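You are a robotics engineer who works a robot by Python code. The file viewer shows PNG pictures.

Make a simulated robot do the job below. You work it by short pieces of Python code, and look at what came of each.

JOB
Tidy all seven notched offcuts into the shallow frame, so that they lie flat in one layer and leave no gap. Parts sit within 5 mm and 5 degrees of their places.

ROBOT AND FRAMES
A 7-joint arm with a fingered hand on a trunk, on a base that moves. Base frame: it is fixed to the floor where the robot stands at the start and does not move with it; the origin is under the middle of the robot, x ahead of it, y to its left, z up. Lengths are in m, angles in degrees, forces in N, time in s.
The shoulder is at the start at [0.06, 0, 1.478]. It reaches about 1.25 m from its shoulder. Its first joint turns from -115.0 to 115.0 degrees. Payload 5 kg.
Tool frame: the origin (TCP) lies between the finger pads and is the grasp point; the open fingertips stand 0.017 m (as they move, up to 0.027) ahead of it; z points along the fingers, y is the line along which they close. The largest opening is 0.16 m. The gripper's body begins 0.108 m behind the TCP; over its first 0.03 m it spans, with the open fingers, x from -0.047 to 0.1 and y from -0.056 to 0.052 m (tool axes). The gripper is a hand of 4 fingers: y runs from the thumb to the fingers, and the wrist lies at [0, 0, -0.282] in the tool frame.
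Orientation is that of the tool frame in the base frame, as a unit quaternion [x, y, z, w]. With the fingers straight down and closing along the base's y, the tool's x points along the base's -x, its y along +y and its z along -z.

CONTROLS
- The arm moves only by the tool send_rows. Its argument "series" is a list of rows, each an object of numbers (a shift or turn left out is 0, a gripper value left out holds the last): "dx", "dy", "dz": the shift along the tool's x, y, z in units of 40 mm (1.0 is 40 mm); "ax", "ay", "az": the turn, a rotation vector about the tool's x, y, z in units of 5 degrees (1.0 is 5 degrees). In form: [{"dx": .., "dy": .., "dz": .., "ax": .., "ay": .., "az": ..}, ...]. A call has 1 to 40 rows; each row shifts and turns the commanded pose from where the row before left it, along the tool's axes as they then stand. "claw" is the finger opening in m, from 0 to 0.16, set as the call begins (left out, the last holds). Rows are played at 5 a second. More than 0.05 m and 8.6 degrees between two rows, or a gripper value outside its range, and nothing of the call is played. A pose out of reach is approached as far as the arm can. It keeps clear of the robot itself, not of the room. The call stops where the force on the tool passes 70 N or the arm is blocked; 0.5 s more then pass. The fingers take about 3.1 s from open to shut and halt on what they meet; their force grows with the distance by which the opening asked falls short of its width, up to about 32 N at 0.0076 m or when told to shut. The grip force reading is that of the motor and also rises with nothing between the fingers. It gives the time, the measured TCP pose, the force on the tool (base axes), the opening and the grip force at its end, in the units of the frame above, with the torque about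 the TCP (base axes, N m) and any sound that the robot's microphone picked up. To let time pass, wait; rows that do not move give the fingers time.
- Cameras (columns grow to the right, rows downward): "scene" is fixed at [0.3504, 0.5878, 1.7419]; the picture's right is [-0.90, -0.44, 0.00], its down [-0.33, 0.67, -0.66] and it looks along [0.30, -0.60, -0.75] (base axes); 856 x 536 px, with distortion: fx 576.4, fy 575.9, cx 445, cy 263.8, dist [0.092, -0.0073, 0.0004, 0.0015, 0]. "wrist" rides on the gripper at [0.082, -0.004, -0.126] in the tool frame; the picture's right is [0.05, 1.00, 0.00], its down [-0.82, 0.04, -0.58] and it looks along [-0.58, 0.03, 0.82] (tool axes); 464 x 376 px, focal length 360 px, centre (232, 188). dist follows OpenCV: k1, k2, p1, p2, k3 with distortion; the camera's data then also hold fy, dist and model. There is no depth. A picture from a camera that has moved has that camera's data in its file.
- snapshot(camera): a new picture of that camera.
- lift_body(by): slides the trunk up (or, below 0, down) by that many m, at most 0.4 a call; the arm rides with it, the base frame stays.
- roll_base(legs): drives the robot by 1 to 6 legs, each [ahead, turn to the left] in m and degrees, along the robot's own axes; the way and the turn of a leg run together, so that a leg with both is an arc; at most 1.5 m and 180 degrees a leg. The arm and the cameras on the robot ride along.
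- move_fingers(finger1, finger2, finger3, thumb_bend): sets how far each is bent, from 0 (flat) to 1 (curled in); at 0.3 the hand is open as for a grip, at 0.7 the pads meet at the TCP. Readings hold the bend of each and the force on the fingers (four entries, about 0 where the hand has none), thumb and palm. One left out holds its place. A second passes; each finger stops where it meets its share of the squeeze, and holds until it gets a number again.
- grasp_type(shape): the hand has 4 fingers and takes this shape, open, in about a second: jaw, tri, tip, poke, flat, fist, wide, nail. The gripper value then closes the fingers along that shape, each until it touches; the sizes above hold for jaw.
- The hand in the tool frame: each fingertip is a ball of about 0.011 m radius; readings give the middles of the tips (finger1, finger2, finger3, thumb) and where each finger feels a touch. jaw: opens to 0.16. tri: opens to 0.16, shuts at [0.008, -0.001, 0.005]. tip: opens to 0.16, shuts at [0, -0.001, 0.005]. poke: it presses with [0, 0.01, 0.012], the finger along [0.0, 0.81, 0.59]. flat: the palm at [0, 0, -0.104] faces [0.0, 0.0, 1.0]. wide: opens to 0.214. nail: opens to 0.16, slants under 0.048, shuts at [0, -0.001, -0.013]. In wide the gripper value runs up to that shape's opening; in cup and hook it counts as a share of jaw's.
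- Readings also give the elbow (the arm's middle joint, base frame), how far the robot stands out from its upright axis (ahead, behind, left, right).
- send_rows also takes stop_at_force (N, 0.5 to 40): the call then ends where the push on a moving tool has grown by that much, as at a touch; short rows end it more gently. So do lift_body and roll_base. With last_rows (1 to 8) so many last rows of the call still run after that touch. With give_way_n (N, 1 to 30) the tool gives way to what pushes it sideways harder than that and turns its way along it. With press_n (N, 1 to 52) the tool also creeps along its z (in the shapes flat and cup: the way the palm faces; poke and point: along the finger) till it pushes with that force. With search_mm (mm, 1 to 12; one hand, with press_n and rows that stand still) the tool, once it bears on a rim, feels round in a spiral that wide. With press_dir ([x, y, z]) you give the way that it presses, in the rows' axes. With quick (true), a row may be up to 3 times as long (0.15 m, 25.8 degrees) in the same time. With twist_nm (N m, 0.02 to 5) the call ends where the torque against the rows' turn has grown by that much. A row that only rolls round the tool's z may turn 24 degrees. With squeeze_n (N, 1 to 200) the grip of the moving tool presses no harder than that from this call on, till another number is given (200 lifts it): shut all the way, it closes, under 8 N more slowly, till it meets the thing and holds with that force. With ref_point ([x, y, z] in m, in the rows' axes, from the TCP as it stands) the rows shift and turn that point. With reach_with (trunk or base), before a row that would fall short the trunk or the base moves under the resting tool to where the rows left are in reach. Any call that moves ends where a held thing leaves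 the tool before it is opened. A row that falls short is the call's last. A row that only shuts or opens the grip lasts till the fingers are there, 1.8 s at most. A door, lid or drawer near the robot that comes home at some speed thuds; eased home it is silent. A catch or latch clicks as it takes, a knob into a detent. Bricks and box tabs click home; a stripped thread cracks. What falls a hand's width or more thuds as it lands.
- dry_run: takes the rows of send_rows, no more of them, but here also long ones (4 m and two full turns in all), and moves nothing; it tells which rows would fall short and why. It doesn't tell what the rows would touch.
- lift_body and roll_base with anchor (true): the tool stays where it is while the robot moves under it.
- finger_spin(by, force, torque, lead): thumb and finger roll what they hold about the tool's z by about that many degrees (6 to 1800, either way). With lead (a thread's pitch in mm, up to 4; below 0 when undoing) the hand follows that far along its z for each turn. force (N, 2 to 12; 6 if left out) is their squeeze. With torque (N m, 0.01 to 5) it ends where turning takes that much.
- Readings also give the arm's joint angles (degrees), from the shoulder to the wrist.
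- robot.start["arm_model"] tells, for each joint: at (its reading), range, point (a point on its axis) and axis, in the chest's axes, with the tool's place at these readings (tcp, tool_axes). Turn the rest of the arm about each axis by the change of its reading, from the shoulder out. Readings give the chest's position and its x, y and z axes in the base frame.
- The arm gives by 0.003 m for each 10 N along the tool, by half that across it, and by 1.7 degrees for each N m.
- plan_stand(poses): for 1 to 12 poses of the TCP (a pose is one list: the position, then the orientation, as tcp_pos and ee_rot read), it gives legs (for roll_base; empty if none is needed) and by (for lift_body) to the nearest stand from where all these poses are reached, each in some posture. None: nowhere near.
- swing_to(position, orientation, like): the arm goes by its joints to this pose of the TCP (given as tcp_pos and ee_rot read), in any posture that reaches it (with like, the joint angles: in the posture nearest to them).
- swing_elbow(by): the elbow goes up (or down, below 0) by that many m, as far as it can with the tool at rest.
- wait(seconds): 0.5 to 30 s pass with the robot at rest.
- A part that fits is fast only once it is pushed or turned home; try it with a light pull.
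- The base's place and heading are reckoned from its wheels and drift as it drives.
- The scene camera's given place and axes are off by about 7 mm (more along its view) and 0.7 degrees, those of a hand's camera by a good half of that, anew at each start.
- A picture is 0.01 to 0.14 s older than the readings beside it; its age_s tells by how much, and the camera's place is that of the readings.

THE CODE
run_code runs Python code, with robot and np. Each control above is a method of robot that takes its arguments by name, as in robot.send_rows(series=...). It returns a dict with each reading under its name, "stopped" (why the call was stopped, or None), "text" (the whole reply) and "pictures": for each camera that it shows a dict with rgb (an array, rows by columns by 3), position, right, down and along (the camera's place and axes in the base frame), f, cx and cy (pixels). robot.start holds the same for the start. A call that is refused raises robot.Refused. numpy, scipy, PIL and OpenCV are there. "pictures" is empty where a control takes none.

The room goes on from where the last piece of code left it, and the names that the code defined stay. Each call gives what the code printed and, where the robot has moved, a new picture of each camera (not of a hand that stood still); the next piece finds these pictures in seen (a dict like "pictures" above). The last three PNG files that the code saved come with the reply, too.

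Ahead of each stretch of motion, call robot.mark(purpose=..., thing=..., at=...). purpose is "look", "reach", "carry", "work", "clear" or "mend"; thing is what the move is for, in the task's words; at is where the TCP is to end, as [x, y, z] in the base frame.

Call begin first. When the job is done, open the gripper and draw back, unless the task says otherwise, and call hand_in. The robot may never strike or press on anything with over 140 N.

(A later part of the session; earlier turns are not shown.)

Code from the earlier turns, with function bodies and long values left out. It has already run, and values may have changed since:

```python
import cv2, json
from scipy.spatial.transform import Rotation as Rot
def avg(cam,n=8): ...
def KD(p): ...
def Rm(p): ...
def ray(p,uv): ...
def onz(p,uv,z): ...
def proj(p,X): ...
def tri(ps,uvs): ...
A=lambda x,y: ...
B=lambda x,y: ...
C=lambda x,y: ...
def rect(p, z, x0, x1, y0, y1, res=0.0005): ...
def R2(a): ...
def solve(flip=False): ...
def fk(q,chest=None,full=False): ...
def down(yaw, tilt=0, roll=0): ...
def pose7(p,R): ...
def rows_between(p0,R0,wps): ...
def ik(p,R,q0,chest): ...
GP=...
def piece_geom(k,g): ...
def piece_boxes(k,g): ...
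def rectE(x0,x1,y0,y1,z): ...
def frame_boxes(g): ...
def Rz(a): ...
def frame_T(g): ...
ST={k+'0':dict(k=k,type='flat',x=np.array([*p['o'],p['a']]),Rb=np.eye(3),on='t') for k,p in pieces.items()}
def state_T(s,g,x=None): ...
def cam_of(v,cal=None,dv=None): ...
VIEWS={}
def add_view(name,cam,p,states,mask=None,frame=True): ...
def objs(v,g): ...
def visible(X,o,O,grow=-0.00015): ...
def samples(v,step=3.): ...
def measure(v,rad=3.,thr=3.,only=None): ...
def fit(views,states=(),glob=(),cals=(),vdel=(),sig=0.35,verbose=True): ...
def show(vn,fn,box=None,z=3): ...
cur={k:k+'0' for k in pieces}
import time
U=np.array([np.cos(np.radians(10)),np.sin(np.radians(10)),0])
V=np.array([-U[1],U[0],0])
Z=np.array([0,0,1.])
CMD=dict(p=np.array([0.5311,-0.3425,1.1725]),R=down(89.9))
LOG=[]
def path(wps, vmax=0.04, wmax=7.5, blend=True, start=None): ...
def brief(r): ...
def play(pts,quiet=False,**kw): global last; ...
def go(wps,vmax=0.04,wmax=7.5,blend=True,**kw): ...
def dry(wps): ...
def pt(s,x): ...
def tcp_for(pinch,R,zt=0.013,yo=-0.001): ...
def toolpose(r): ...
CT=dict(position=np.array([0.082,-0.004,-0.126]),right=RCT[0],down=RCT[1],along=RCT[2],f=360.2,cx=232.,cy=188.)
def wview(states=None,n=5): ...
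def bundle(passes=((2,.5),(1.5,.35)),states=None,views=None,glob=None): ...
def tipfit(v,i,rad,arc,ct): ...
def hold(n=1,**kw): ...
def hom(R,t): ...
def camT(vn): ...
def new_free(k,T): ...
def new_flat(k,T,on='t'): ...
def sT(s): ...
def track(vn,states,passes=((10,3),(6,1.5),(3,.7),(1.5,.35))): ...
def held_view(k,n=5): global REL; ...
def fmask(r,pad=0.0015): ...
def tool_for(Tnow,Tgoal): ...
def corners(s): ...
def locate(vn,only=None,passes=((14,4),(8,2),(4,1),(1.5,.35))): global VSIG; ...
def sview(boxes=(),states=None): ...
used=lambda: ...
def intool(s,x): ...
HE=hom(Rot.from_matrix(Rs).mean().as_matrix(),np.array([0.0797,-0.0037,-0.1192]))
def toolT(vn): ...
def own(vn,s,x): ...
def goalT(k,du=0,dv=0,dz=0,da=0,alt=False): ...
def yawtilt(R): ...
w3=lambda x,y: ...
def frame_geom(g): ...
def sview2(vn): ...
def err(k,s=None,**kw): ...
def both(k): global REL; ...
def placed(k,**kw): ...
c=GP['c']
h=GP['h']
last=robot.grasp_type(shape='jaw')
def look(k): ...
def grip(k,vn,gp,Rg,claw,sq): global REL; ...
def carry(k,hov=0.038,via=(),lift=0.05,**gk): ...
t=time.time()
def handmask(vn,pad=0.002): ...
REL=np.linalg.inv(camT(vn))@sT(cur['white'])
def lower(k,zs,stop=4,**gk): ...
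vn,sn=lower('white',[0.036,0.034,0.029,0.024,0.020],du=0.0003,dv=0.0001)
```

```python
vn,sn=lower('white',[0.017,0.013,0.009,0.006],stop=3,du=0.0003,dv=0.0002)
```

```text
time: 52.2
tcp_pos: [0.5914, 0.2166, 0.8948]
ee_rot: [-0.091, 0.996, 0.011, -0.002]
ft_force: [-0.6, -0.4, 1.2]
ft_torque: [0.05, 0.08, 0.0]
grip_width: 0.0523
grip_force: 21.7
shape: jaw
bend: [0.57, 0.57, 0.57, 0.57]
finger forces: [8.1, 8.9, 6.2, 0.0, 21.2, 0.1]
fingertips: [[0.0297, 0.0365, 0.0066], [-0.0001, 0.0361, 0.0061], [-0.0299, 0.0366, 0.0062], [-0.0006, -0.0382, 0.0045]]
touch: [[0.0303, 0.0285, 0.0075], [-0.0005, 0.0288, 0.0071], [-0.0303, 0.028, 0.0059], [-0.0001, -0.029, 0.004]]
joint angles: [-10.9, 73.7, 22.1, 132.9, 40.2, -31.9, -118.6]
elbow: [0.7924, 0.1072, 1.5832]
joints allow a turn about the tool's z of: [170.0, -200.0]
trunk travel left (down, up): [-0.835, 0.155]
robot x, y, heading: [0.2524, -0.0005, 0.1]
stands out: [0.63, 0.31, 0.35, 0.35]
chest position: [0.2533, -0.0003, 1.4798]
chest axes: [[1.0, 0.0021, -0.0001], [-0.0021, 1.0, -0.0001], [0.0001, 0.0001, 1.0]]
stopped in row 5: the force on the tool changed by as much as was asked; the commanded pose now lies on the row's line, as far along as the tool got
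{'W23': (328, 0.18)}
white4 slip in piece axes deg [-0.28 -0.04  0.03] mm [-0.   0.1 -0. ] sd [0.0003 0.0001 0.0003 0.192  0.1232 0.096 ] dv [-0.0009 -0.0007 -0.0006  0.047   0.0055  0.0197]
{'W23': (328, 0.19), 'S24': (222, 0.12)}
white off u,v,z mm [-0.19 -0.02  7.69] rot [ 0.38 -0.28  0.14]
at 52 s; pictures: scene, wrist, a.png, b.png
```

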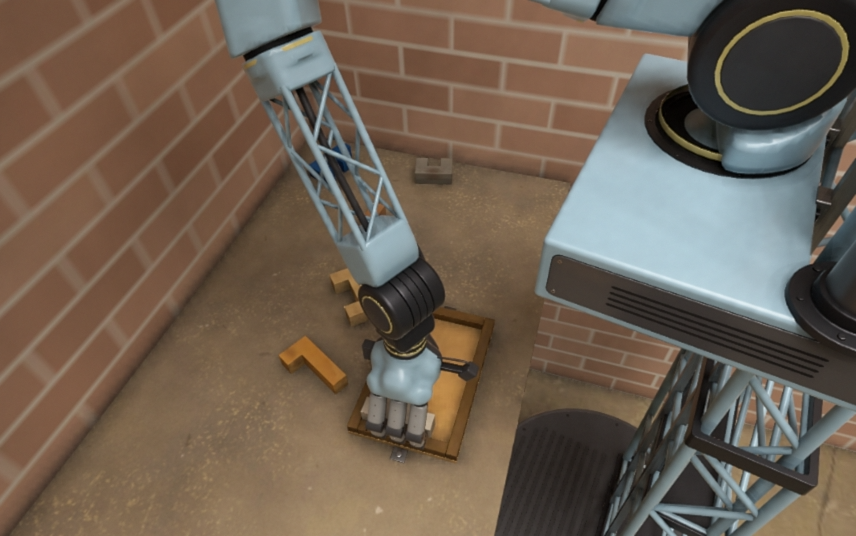

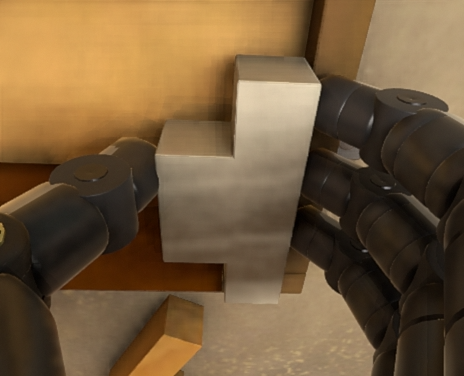

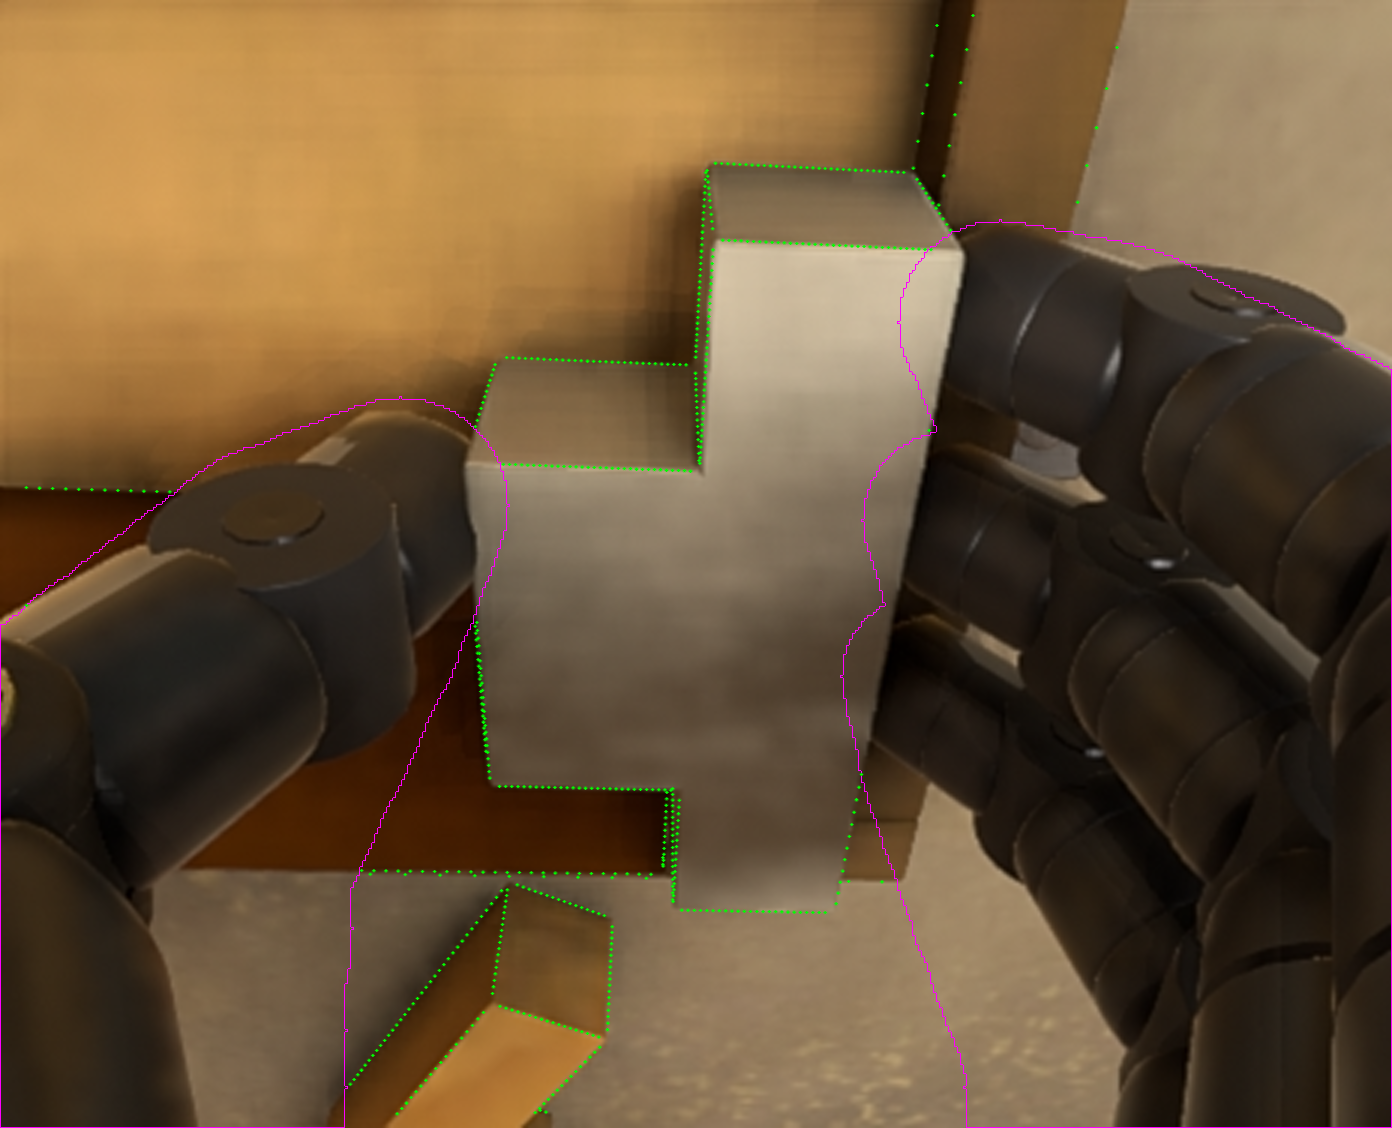

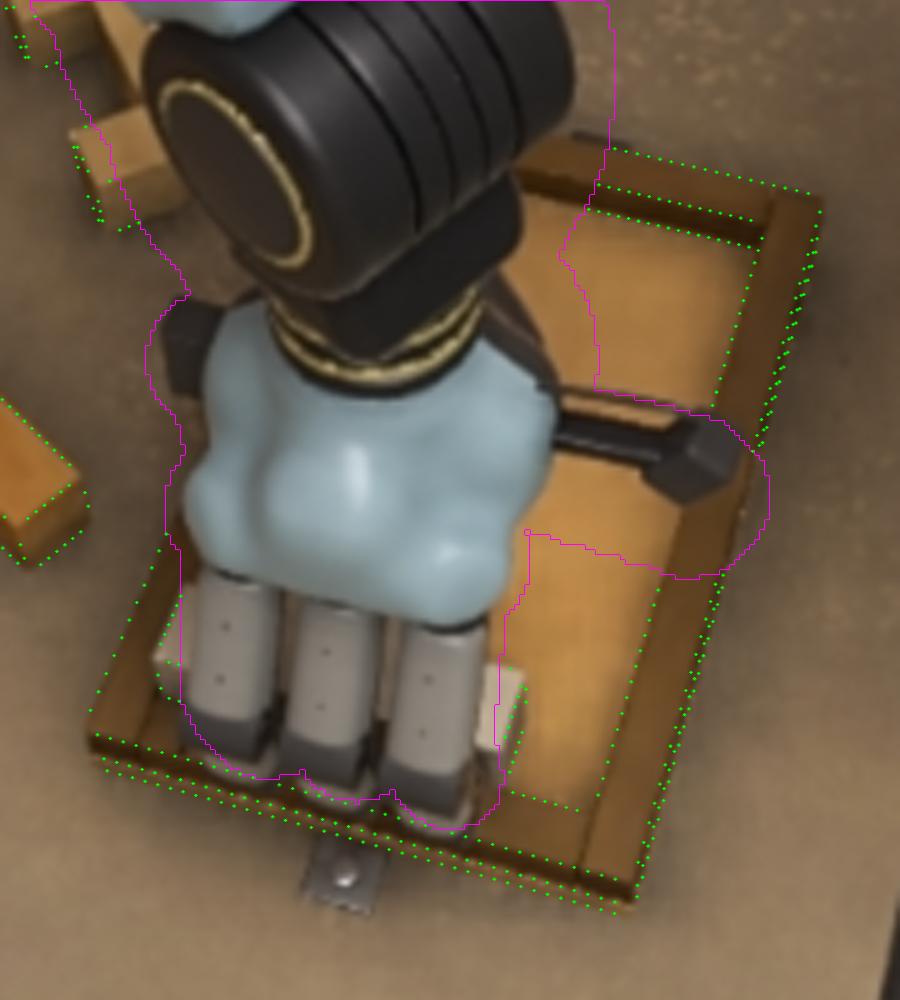

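```python
L=LOG[-1];T=sT('white3');M=goalT('white',du=0.0003,dv=0.0002)@np.linalg.inv(T)@hom(L['Rc'],L['pc'])
CMD['R']=M[:3,:3];CMD['p']=M[:3,3]+0.0068*Z;print(CMD['p'])
import re
def play(pts,quiet=False,**kw):
    global last
    for i in range(0,len(pts),40):
        ch=pts[i:i+40];prev=[(CMD['p'],CMD['R'])]+list(ch)
        r=robot.send_rows(series=rows_between(CMD['p'],CMD['R'],ch),**kw);last=r
        Rr=Rot.from_quat(r['ee_rot']).as_matrix();pr=np.array(r['tcp_pos'])
        if r['stopped']:
            print(r['text']);m=re.search(r'row (\d+)',str(r['stopped'])+r['text']);n=min(int(m.group(1)),len(ch)) if m else len(ch)
            while n>1 and np.linalg.norm(prev[n][0]-prev[n-1][0])<1e-6: n-=1
            q=pr-(LOG[-1]['p']-LOG[-1]['pc']);a,b=prev[n-1][0],prev[n][0];s=np.clip((q-a)@(b-a)/max((b-a)@(b-a),1e-12),-1,1)
            CMD['p'],CMD['R']=a+s*(b-a),prev[n][1];return r
        CMD['p'],CMD['R']=ch[-1]
    LOG.append(dict(pc=CMD['p'].copy(),Rc=CMD['R'].copy(),p=pr,R=Rr,q=r['joint angles']))
    if not quiet:
        print('err mm',((pr-CMD['p'])*1000).round(1),'deg',np.degrees(Rot.from_matrix(Rr@CMD['R'].T).as_rotvec()).round(2));print(brief(r))
        ex=[l for l in r['text'].split('\n') if l.split(':')[0] not in robot.start]
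        if ex: print(ex)
    return r
robot.mark(purpose='clear',thing='white notched offcut',at=(CMD['p']+0.06*Z).tolist())
r=hold(1,claw=0.066)
vn,sn=placed('white')
```

```text
[0.595  0.2171 0.8927]
err mm [-3.6 -0.4  2. ] deg [ 0.15 -0.01  0.45]
{'stopped': None, 'time': 53.4, 'tcp_pos': [0.5914, 0.2167, 0.8947], 'ft_force': [-0.5, 0.0, 0.6], 'ft_torque': [0.0, -0.01, -0.02], 'grip_width': 0.0669, 'grip_force': 0.1, 'joint angles': [-11.0, 73.7, 22.1, 132.9, 40.3, -32.0, -118.6], 'elbow': [0.7935, 0.108, 1.5802], 'finger forces': [0.2, 0.2, 0.1, 0.0, 0.0, 0.1], 'fingertips': [[0.0303, 0.044, 0.0052], [0.0008, 0.0438, 0.0062], [-0.0303, 0.0425, 0.0063], [0.0, -0.0458, 0.0043]], 'chest position': [0.2533, -0.0002, 1.4798]}
['mean force: [0.0, -0.51, 0.92]', "joints allow a turn about the tool's z of: [170.0, -200.0]"]
{'W25': (422, 0.25)}
{'W25': (423, 0.25), 'S26': (203, 0.11)}
white off u,v,z mm [-1.09 -0.03  0.  ] rot [0.   0.   0.08]
at 53 s; pictures: scene, wrist, a.png
```

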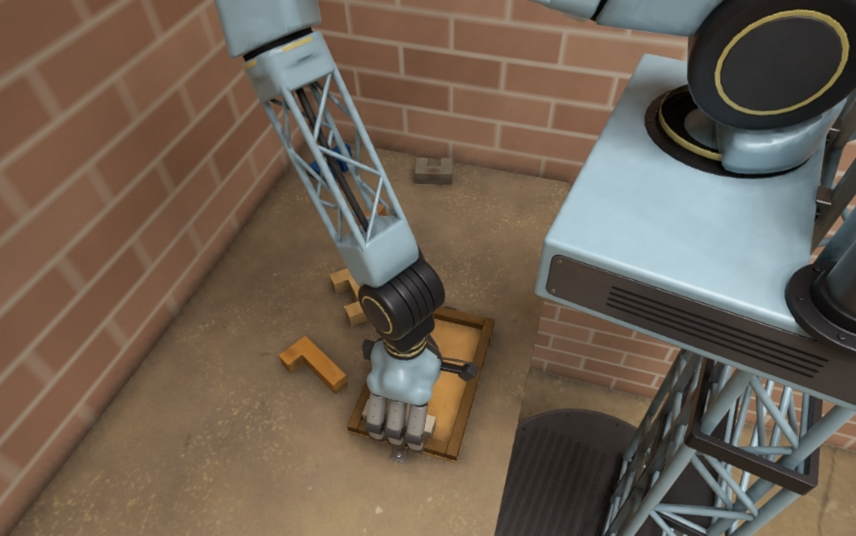

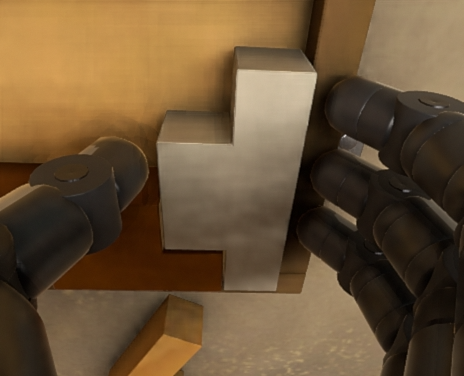

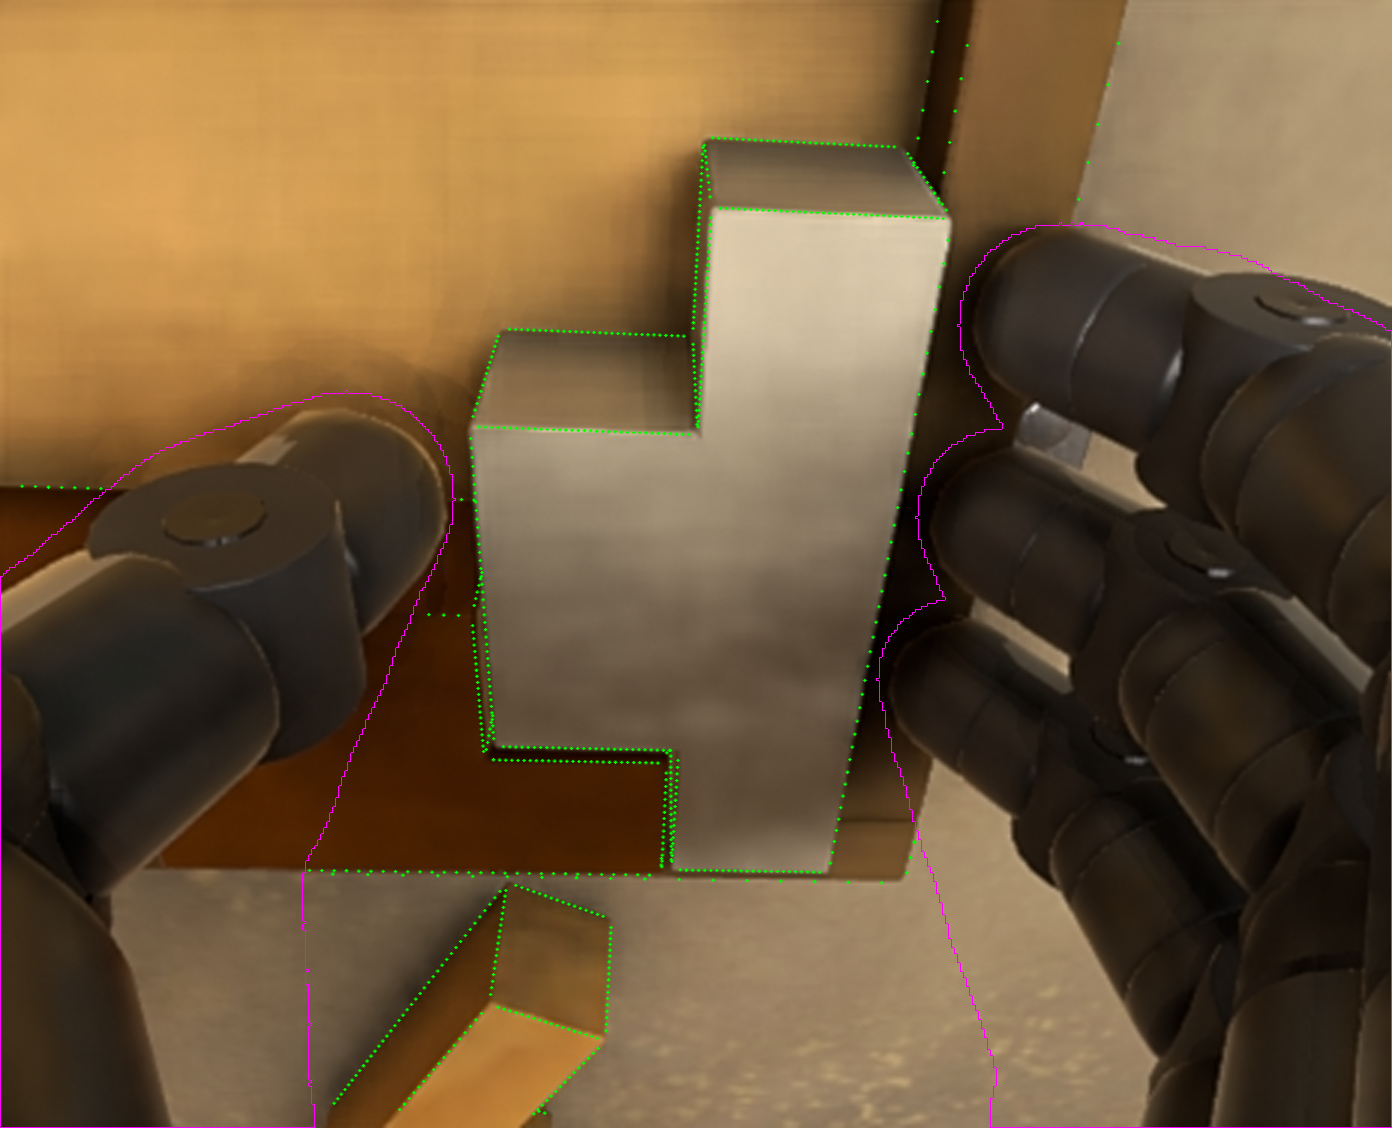

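```python
s=cur['blue'];ya=ST[s]['x'][2]-90;print(ST[s]['x'])
gb=tcp_for(pt(s,[2.5*c,0.5*c,h/2-0.0065]),down(ya),zt=0.006,yo=0.0)
print(gb,1.1145-gb@U,gb@V+0.5695)
play([(CMD['p']+d*Z,CMD['R']) for d in (0.008,0.025)],quiet=True)
robot.mark(purpose='reach',thing='blue notched offcut',at=gb.tolist())
wps=[(CMD['p']+0.04*Z+0.02*U,(97,0)),(gb+0.09*Z-0.09*U+0.06*V,(ya+10,0)),(gb+0.035*Z-0.012*U,(ya,0))]
dry(wps+[(gb,(ya,0))])
r=go(wps,claw=0.046)
vn=look('blue')
```

```text
[ 1.0861 -0.3414 79.4154]
[ 1.0852 -0.2674  0.8804] 0.09223624241562223 0.11769900577913073
every row is in reach

err mm [-0.4  2.3 -0.1] deg [0.04 0.48 0.45]
{'stopped': None, 'time': 59.1, 'tcp_pos': [1.073, -0.2672, 0.9153], 'ft_force': [0.0, 1.1, -0.4], 'ft_torque': [0.02, 0.0, 0.02], 'grip_width': 0.0454, 'grip_force': 0.1, 'joint angles': [-1.5, 86.1, -40.6, 65.0, 59.1, 49.2, -39.4], 'elbow': [0.8146, -0.015, 1.4854], 'finger forces': [0.0, 0.0, 0.1, 0.0, 0.1, 0.1], 'fingertips': [[0.0298, 0.0327, 0.0065], [0.0003, 0.0329, 0.0062], [-0.0303, 0.0325, 0.0057], [0.0, -0.0355, 0.0045]], 'chest position': [0.2521, -0.0001, 1.485]}
["joints allow a turn about the tool's z of: [210.0, -190.0]"]
{'W27': (234, 0.2)}
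piece moved [ 0.0007 -0.0004  0.1375] dv [-0.      0.0003 -0.0005 -0.0546 -0.0032 -0.0018] tool-cmd [1.9 0.9 0.4]
at 59 s; pictures: scene, wrist, a.png
```

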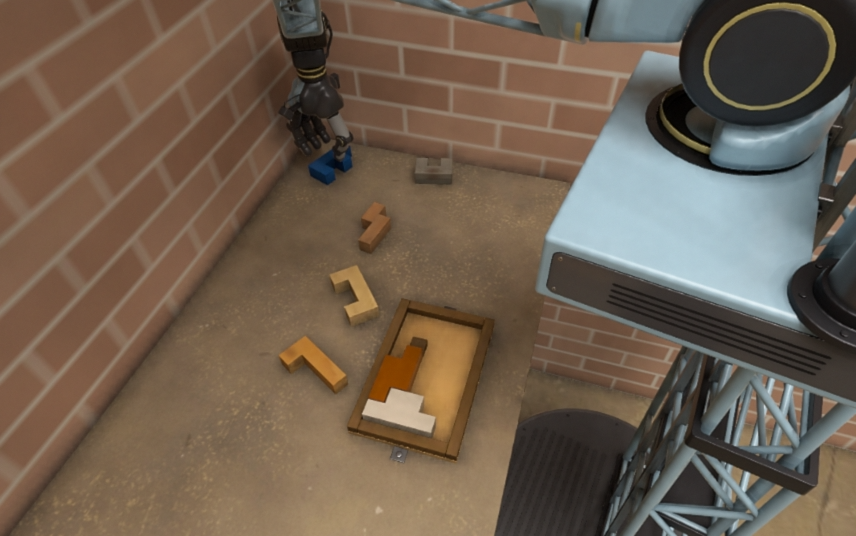

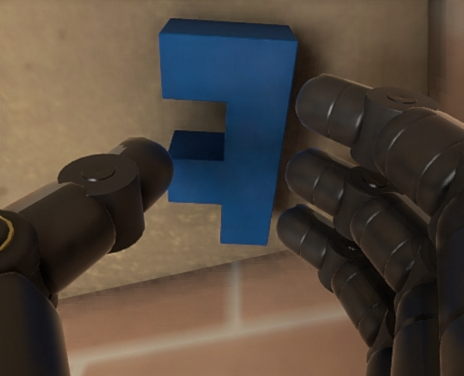

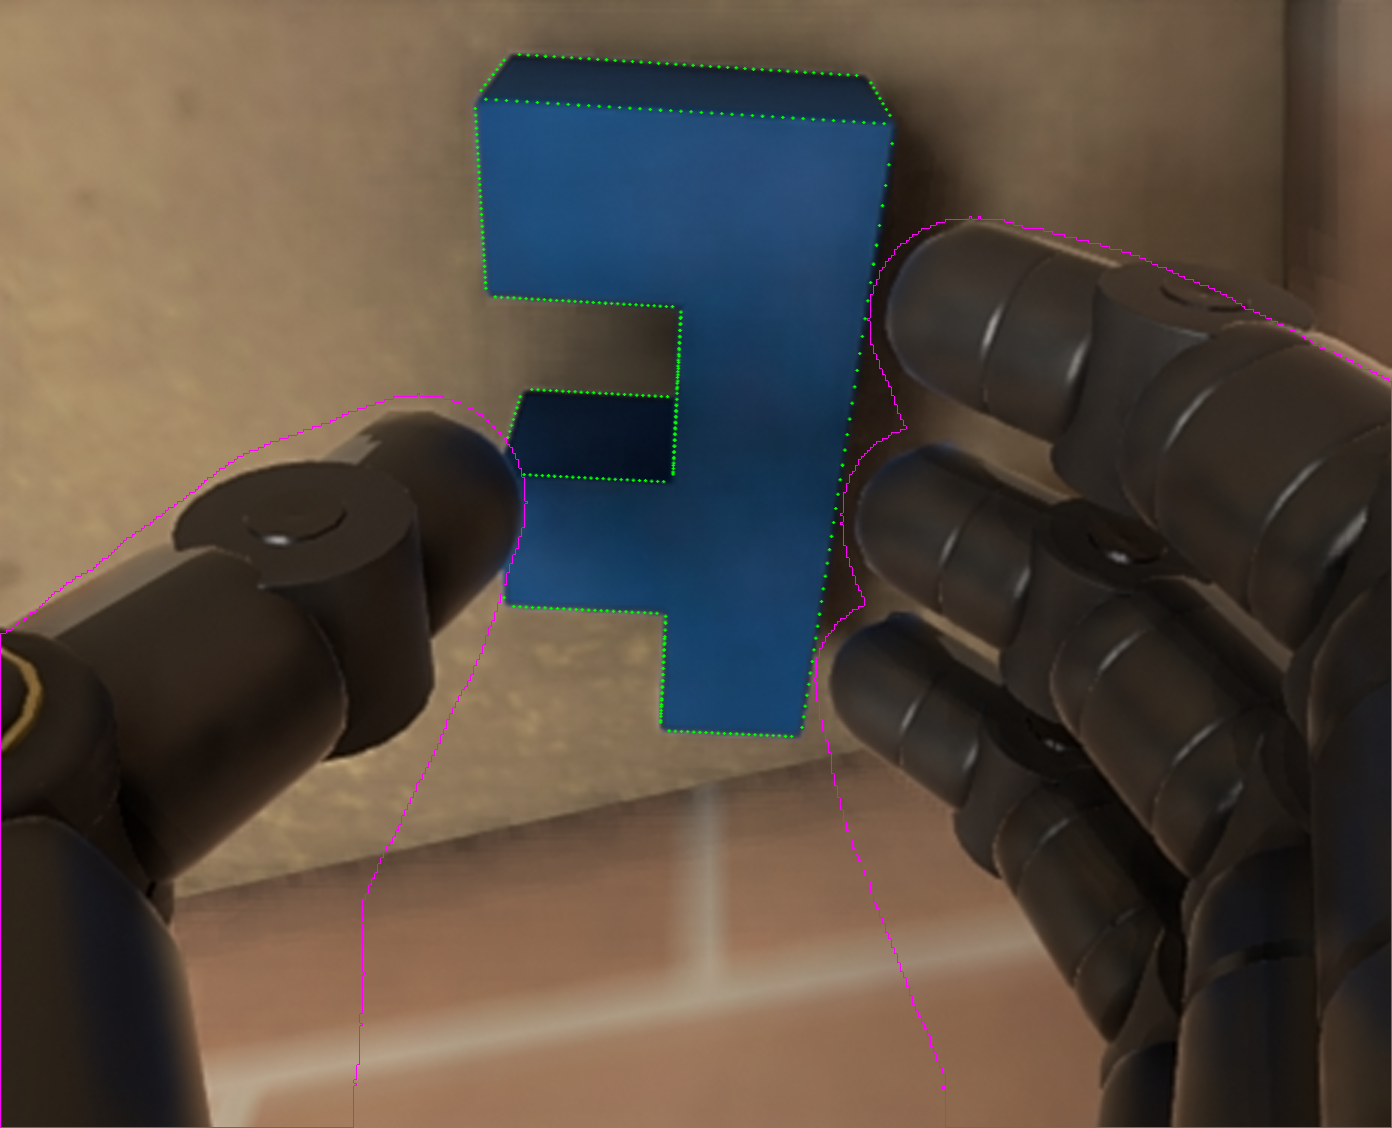

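```python
ct=dict(CT);ct['position']=HE[:3,3];ct['right'],ct['down'],ct['along']=HE[:3,:3].T
v=VIEWS[vn];print(tipfit(v,1,0.011,(140,270),ct),tipfit(v,3,0.013,(-100,-10),ct));print(tipfit(VIEWS['W2'],1,0.011,(140,290),ct),tipfit(VIEWS['W2'],3,0.013,(-100,40),ct))
print(onz(cam_of(v),[[1283/3,10],[1283/3,80]],GP['zt'])@U)
sn=sview2(vn)
for k in ('brown','white'): pass
measure(VIEWS[sn],2);fit([sn],[cur['white'],cur['brown']]);err('white');err('brown',alt=True)
show(sn,'a.png',(250,40,400,200),7);show(sn,'b.png',(330,280,510,480),6)
```

```text
(array([-0.0001,  0.0003, -0.0001]), np.float64(0.010586131186032114), np.float64(0.09485414862703961)) (array([-0.0008, -0.0025, -0.0011]), np.float64(0.014108836396579373), np.float64(0.10022215932583342))
(array([-0.    , -0.0011,  0.0006]), np.float64(0.010194324802672223), np.float64(0.11930548228107629)) (array([-0.0006, -0.0011, -0.0009]), np.float64(0.012597325828145555), np.float64(0.07815112071817965))
[1.1137 1.1138]
{'S28': (566, 0.12)}
white off u,v,z mm [-1.32  0.03  0.  ] rot [0.   0.   0.06]
brown off u,v,z mm [ 0.16 -0.17  0.  ] rot [0.   0.   0.42]
at 59 s; pictures: a.png, b.png
```

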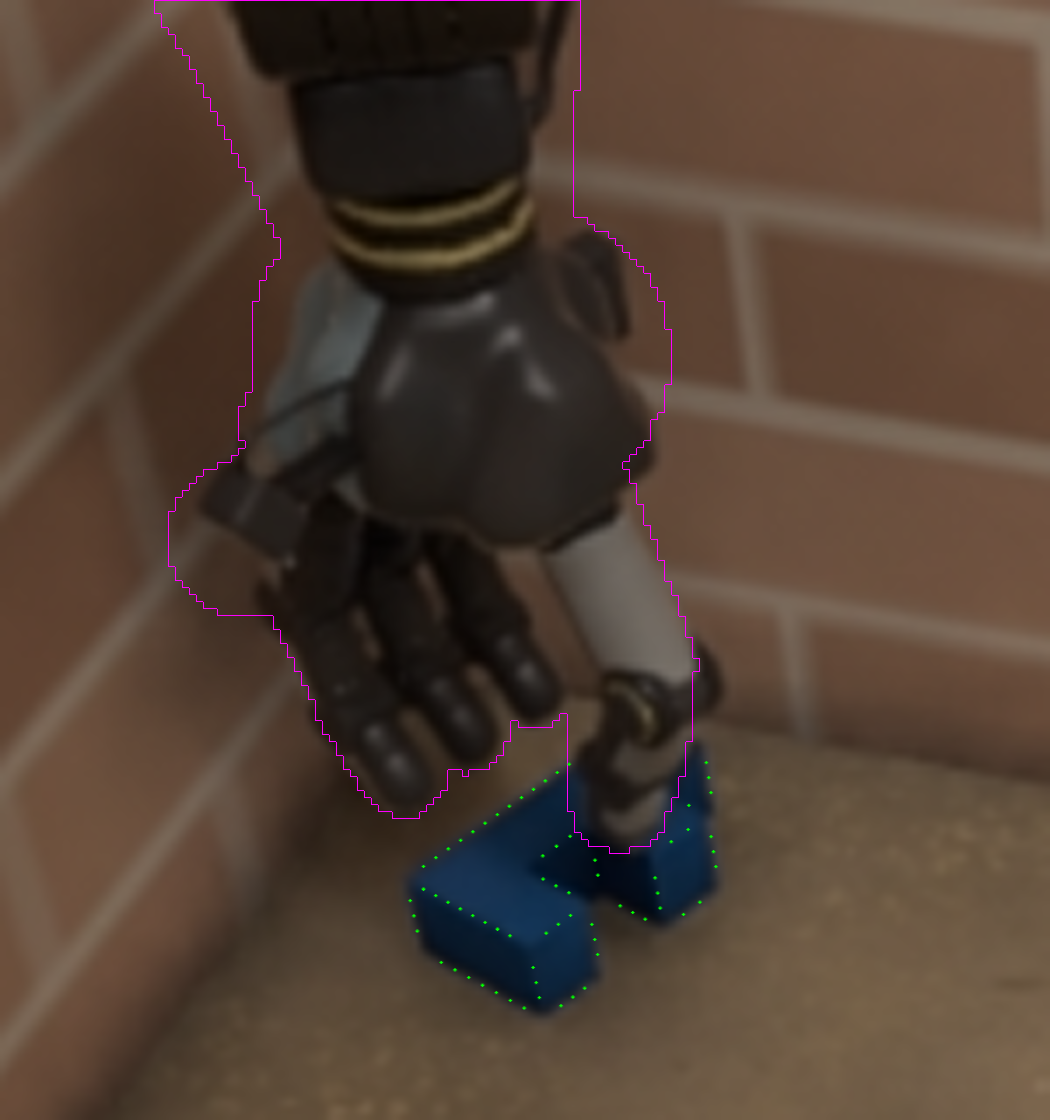

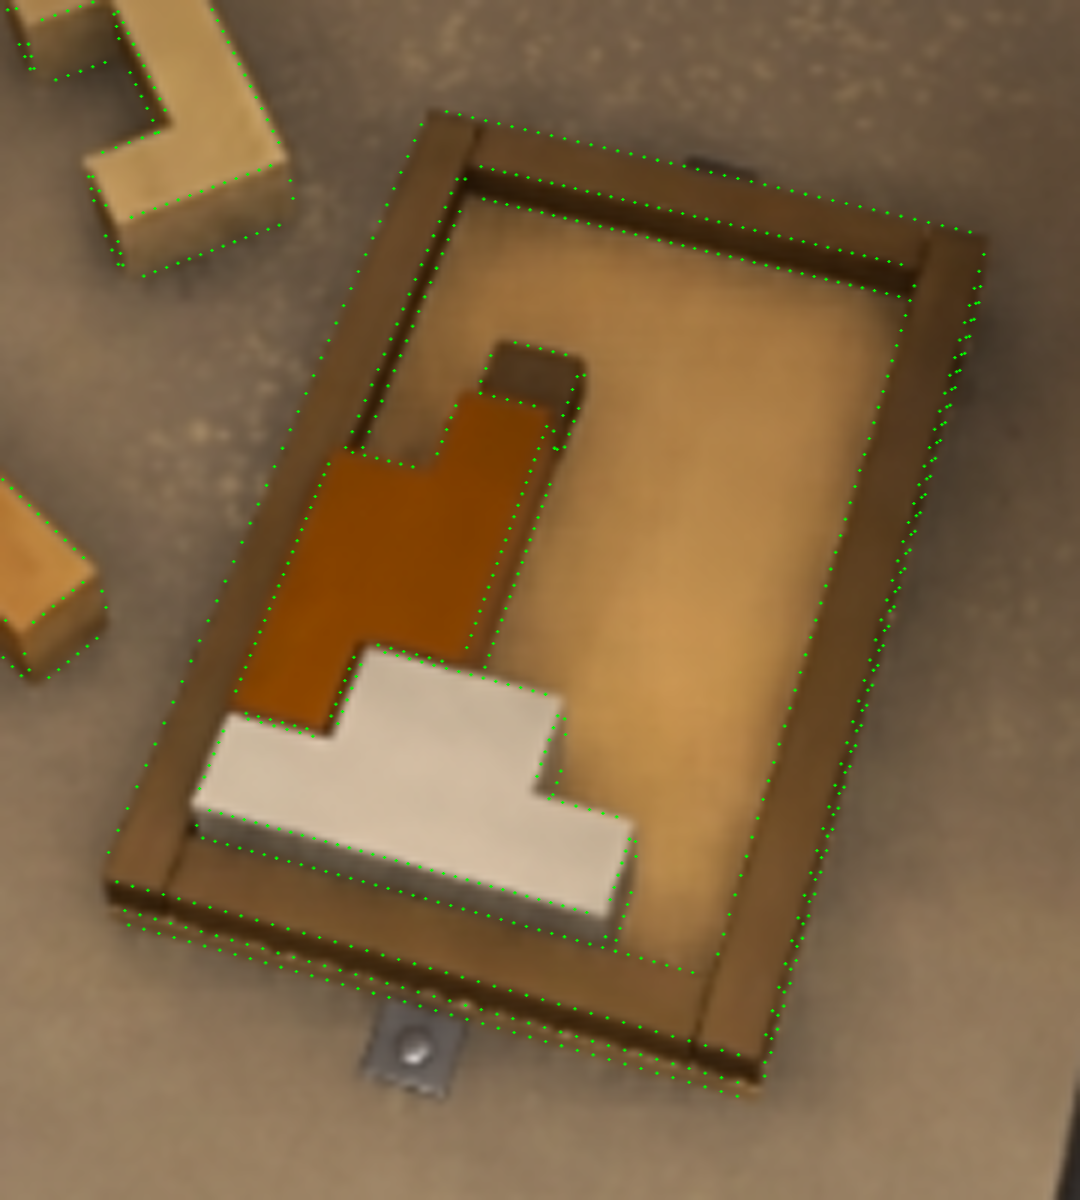

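```python
def refit(keys):
    sts=[cur[k] for k in keys];vs=[n for n,v in VIEWS.items() if any(o[0] in sts for o in v['obs'])]
    fit(vs[-8:],sts,verbose=False)
    for k in keys: err(k,alt=(k=='brown'))
refit(['brown','white'])
def grip(k,vn,gp,Rg,claw,sq,fr=(0.8,0.6,0.35,0.12,0)):
    global REL
    off=toolT(vn)[:3,3]-CMD['p'];g=gp-off
    H=CMD['p'][2]-g[2]
    play([(g+H*f*Z,Rg) for f in fr],quiet=True)
    r=hold(2,claw=claw,squeeze_n=sq)
    nm=new_flat(k,sT(cur[k]));x0=ST[nm]['x'].copy();v0=vn;vn=wview()
    # the camera's place follows from the commanded step
    Tc=hom(CMD['R'],CMD['p'])@np.linalg.inv(hom(*VIEWS[v0]['cmd'][::-1]))@camT(v0)
    VIEWS[vn]['p']['position']=VIEWS[vn]['p']['position']+(Tc[:3,3]-camT(vn)[:3,3])
    track(vn,[nm]);print(x0,ST[nm]['x'],VIEWS[vn]['d']);show(vn,'a.png')
    REL=np.linalg.inv(camT(vn))@sT(nm)
    print('tips in own frame (mm)',[(own(vn,nm,t)*1000).round(1).tolist() for t in r['fingertips']])
    return vn
s=cur['blue'];ya=ST[s]['x'][2]-90
gb=tcp_for(pt(s,[2.5*c,0.5*c,h/2-0.0065]),down(ya),zt=0.006,yo=0.0)
vn=grip('blue',vn,gb,down(ya-0.3),0.015,20)
```

```text
brown off u,v,z mm [ 0.69 -0.32  0.  ] rot [0.   0.   0.23]
white off u,v,z mm [-1.09 -0.03  0.  ] rot [0.   0.   0.09]
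err mm [-0.8  3.5  0.3] deg [0.02 0.16 0.61]
{'stopped': None, 'time': 62.0, 'tcp_pos': [1.083, -0.2652, 0.8804], 'ft_force': [0.8, 0.1, -0.4], 'ft_torque': [0.0, 0.02, 0.0], 'grip_width': 0.0224, 'grip_force': 20.1, 'joint angles': [-0.5, 89.4, -40.4, 60.3, 59.0, 49.1, -37.4], 'elbow': [0.8126, -0.0246, 1.4494], 'finger forces': [6.7, 5.7, 6.7, 0.0, 19.1, 0.0], 'fingertips': [[0.0309, 0.0214, 0.0076], [0.0001, 0.0229, 0.0057], [-0.0303, 0.0225, 0.0056], [0.0002, -0.0235, 0.004]], 'chest position': [0.253, -0.0012, 1.4755]}
['mean force: [0.09, 0.13, 0.26]', 'touch: [[0.0303, 0.0133, 0.0064], [-0.0008, 0.0132, 0.0059], [-0.03, 0.0144, 0.0054], [-0.0003, -0.0145, 0.0038]]', "joints allow a turn about the tool's z of: [210.0, -190.0]"]
{'W29': (177, 0.14)}
[ 1.0868 -0.3417 79.5529] [ 1.0877 -0.3415 80.8952] [ 0.     -0.      0.     -0.0105 -0.0142 -0.01  ]
tips in own frame (mm) [[103.3, -9.1, 7.2], [72.5, -10.1, 9.1], [42.1, -9.3, 9.1], [73.3, 36.2, 11.0]]
at 62 s; pictures: scene, wrist, a.png
```

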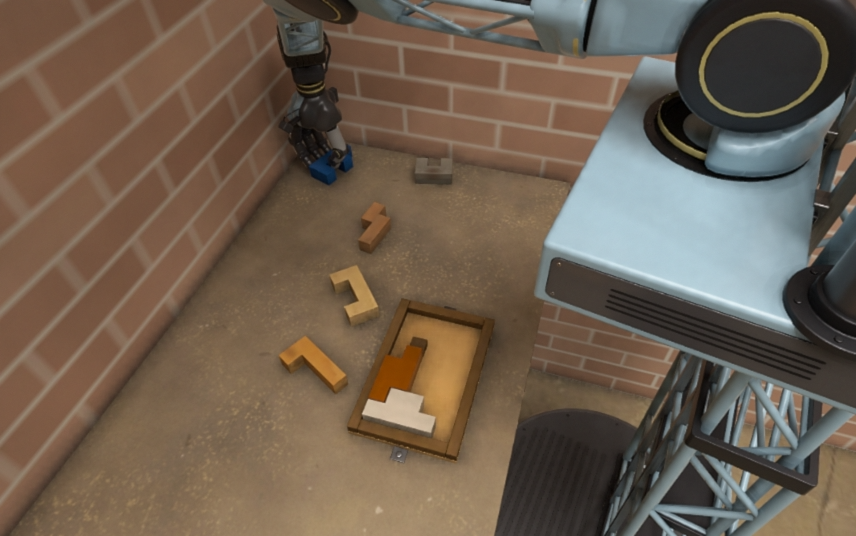

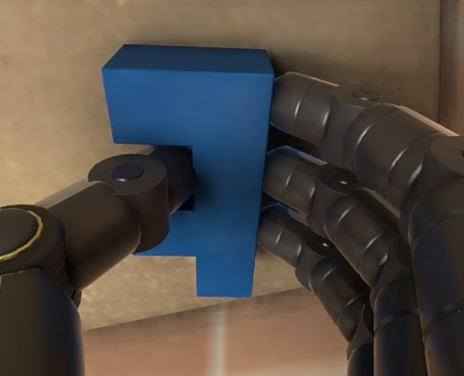

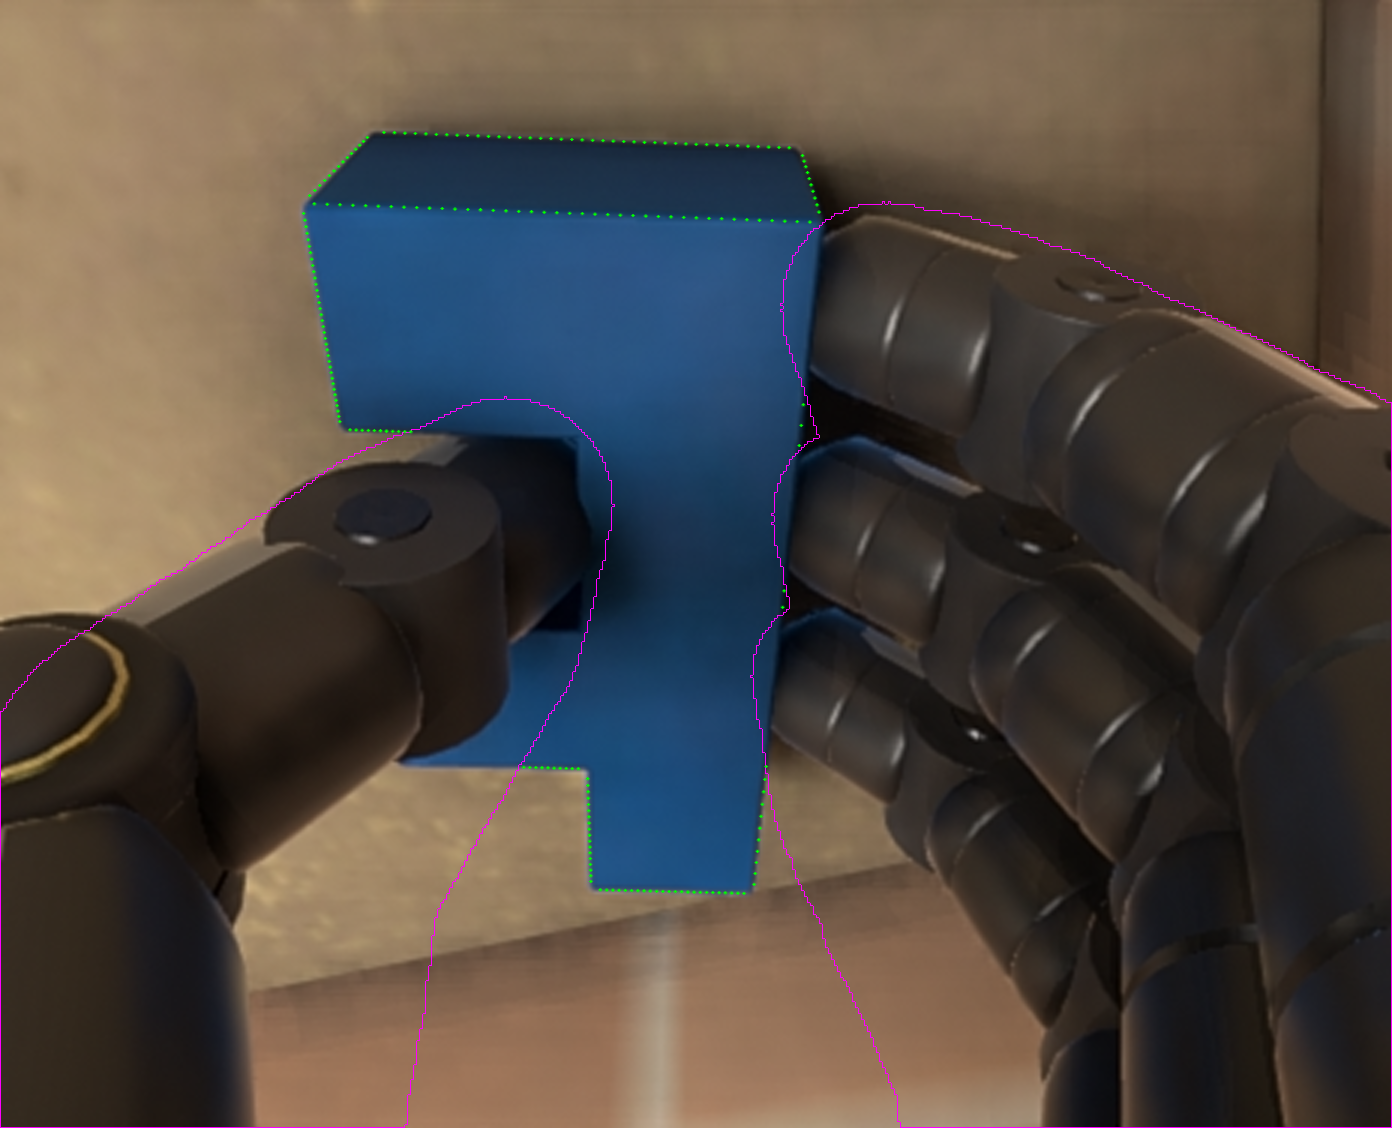

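```python
pg,Rg=tool_for(sT(cur['blue']),goalT('blue',du=-0.001,dv=-0.002));print(pg,yawtilt(Rg))
pg=pg+[0.003,0,0]
p0=CMD['p'].copy()
def mid(f,z): q=p0*(1-f)+pg*f;q[2]=z;return q
wps=[(p0+0.045*Z-0.006*U,CMD['R']),(mid(0.15,0.95),(-5,0)),(mid(0.55,0.97),(85,0)),(mid(0.95,0.955),(178,0)),(pg+0.038*Z,Rg)]
dry(wps+[(pg,Rg)])
```

```text
[0.5447 0.1621 0.8889] (np.float64(-171.4), array([ 0.,  0., -0.]))
every row is in reach
at 62 s; pictures: scene, wrist
```

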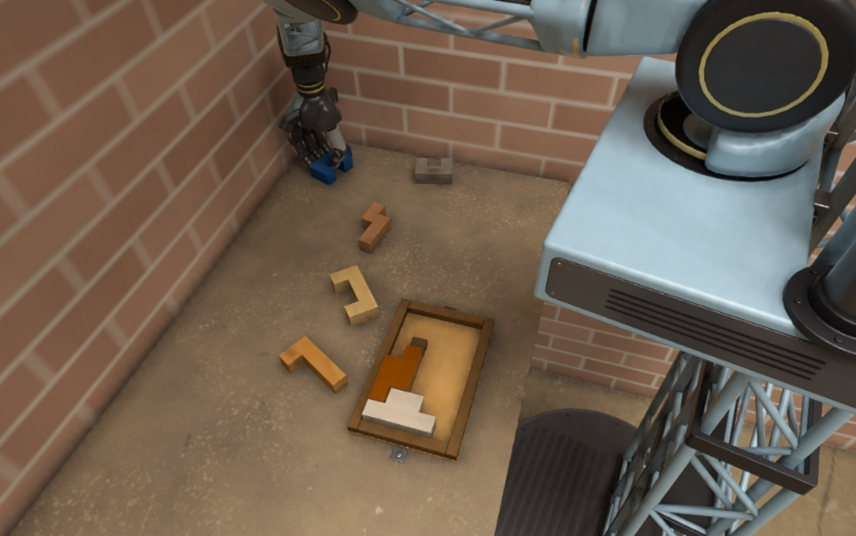

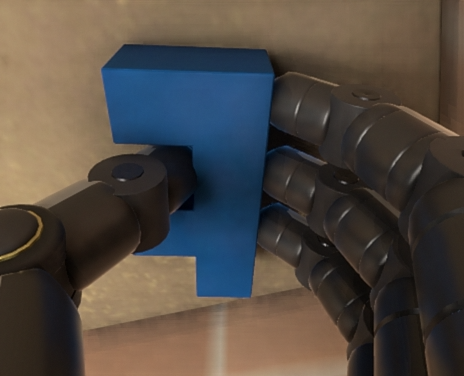

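```python
robot.mark(purpose='carry',thing='blue notched offcut',at=pg.tolist())
pts=path(wps,vmax=0.035,wmax=7.8);print(len(pts))
r=play(pts+[pts[-1]])
vn,sn=both('blue');err('blue')
```

```text
31
err mm [-4.   0.8  2.1] deg [-0.09  0.07  0.11]
{'stopped': None, 'time': 68.6, 'tcp_pos': [0.5437, 0.1629, 0.929], 'ft_force': [0.1, 0.9, -1.0], 'ft_torque': [0.0, 0.0, -0.04], 'grip_width': 0.0227, 'grip_force': 19.7, 'joint angles': [-37.0, 67.5, -1.5, 142.8, -2.7, -30.0, -149.7], 'elbow': [0.694, 0.2861, 1.632], 'finger forces': [6.7, 5.7, 6.5, 0.0, 19.1, 0.0], 'fingertips': [[0.0309, 0.0214, 0.0076], [0.0001, 0.0229, 0.0057], [-0.0303, 0.0225, 0.0056], [0.0002, -0.0235, 0.004]], 'chest position': [0.2542, -0.0, 1.4789]}
['touch: [[0.0297, 0.0129, 0.006], [-0.0001, 0.013, 0.005], [-0.03, 0.0135, 0.0065], [0.0002, -0.0146, 0.0044]]', "joints allow a turn about the tool's z of: [280.0, -110.0]"]
{'W30': (324, 0.18)}
blue2 slip in piece axes deg [ 0.98 -0.16 -0.21] mm [-0.   0.2  0.1] sd [0.0002 0.0003 0.0003 0.1626 0.3728 0.1088] dv [-0.     -0.0005 -0.0008 -0.0295  0.0055 -0.0267]
{'W30': (320, 0.18), 'S31': (350, 0.16)}
blue off u,v,z mm [ 0.03 -2.31 39.48] rot [-0.22 -0.38 -0.87]
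at 69 s; pictures: scene, wrist, a.png, b.png
```

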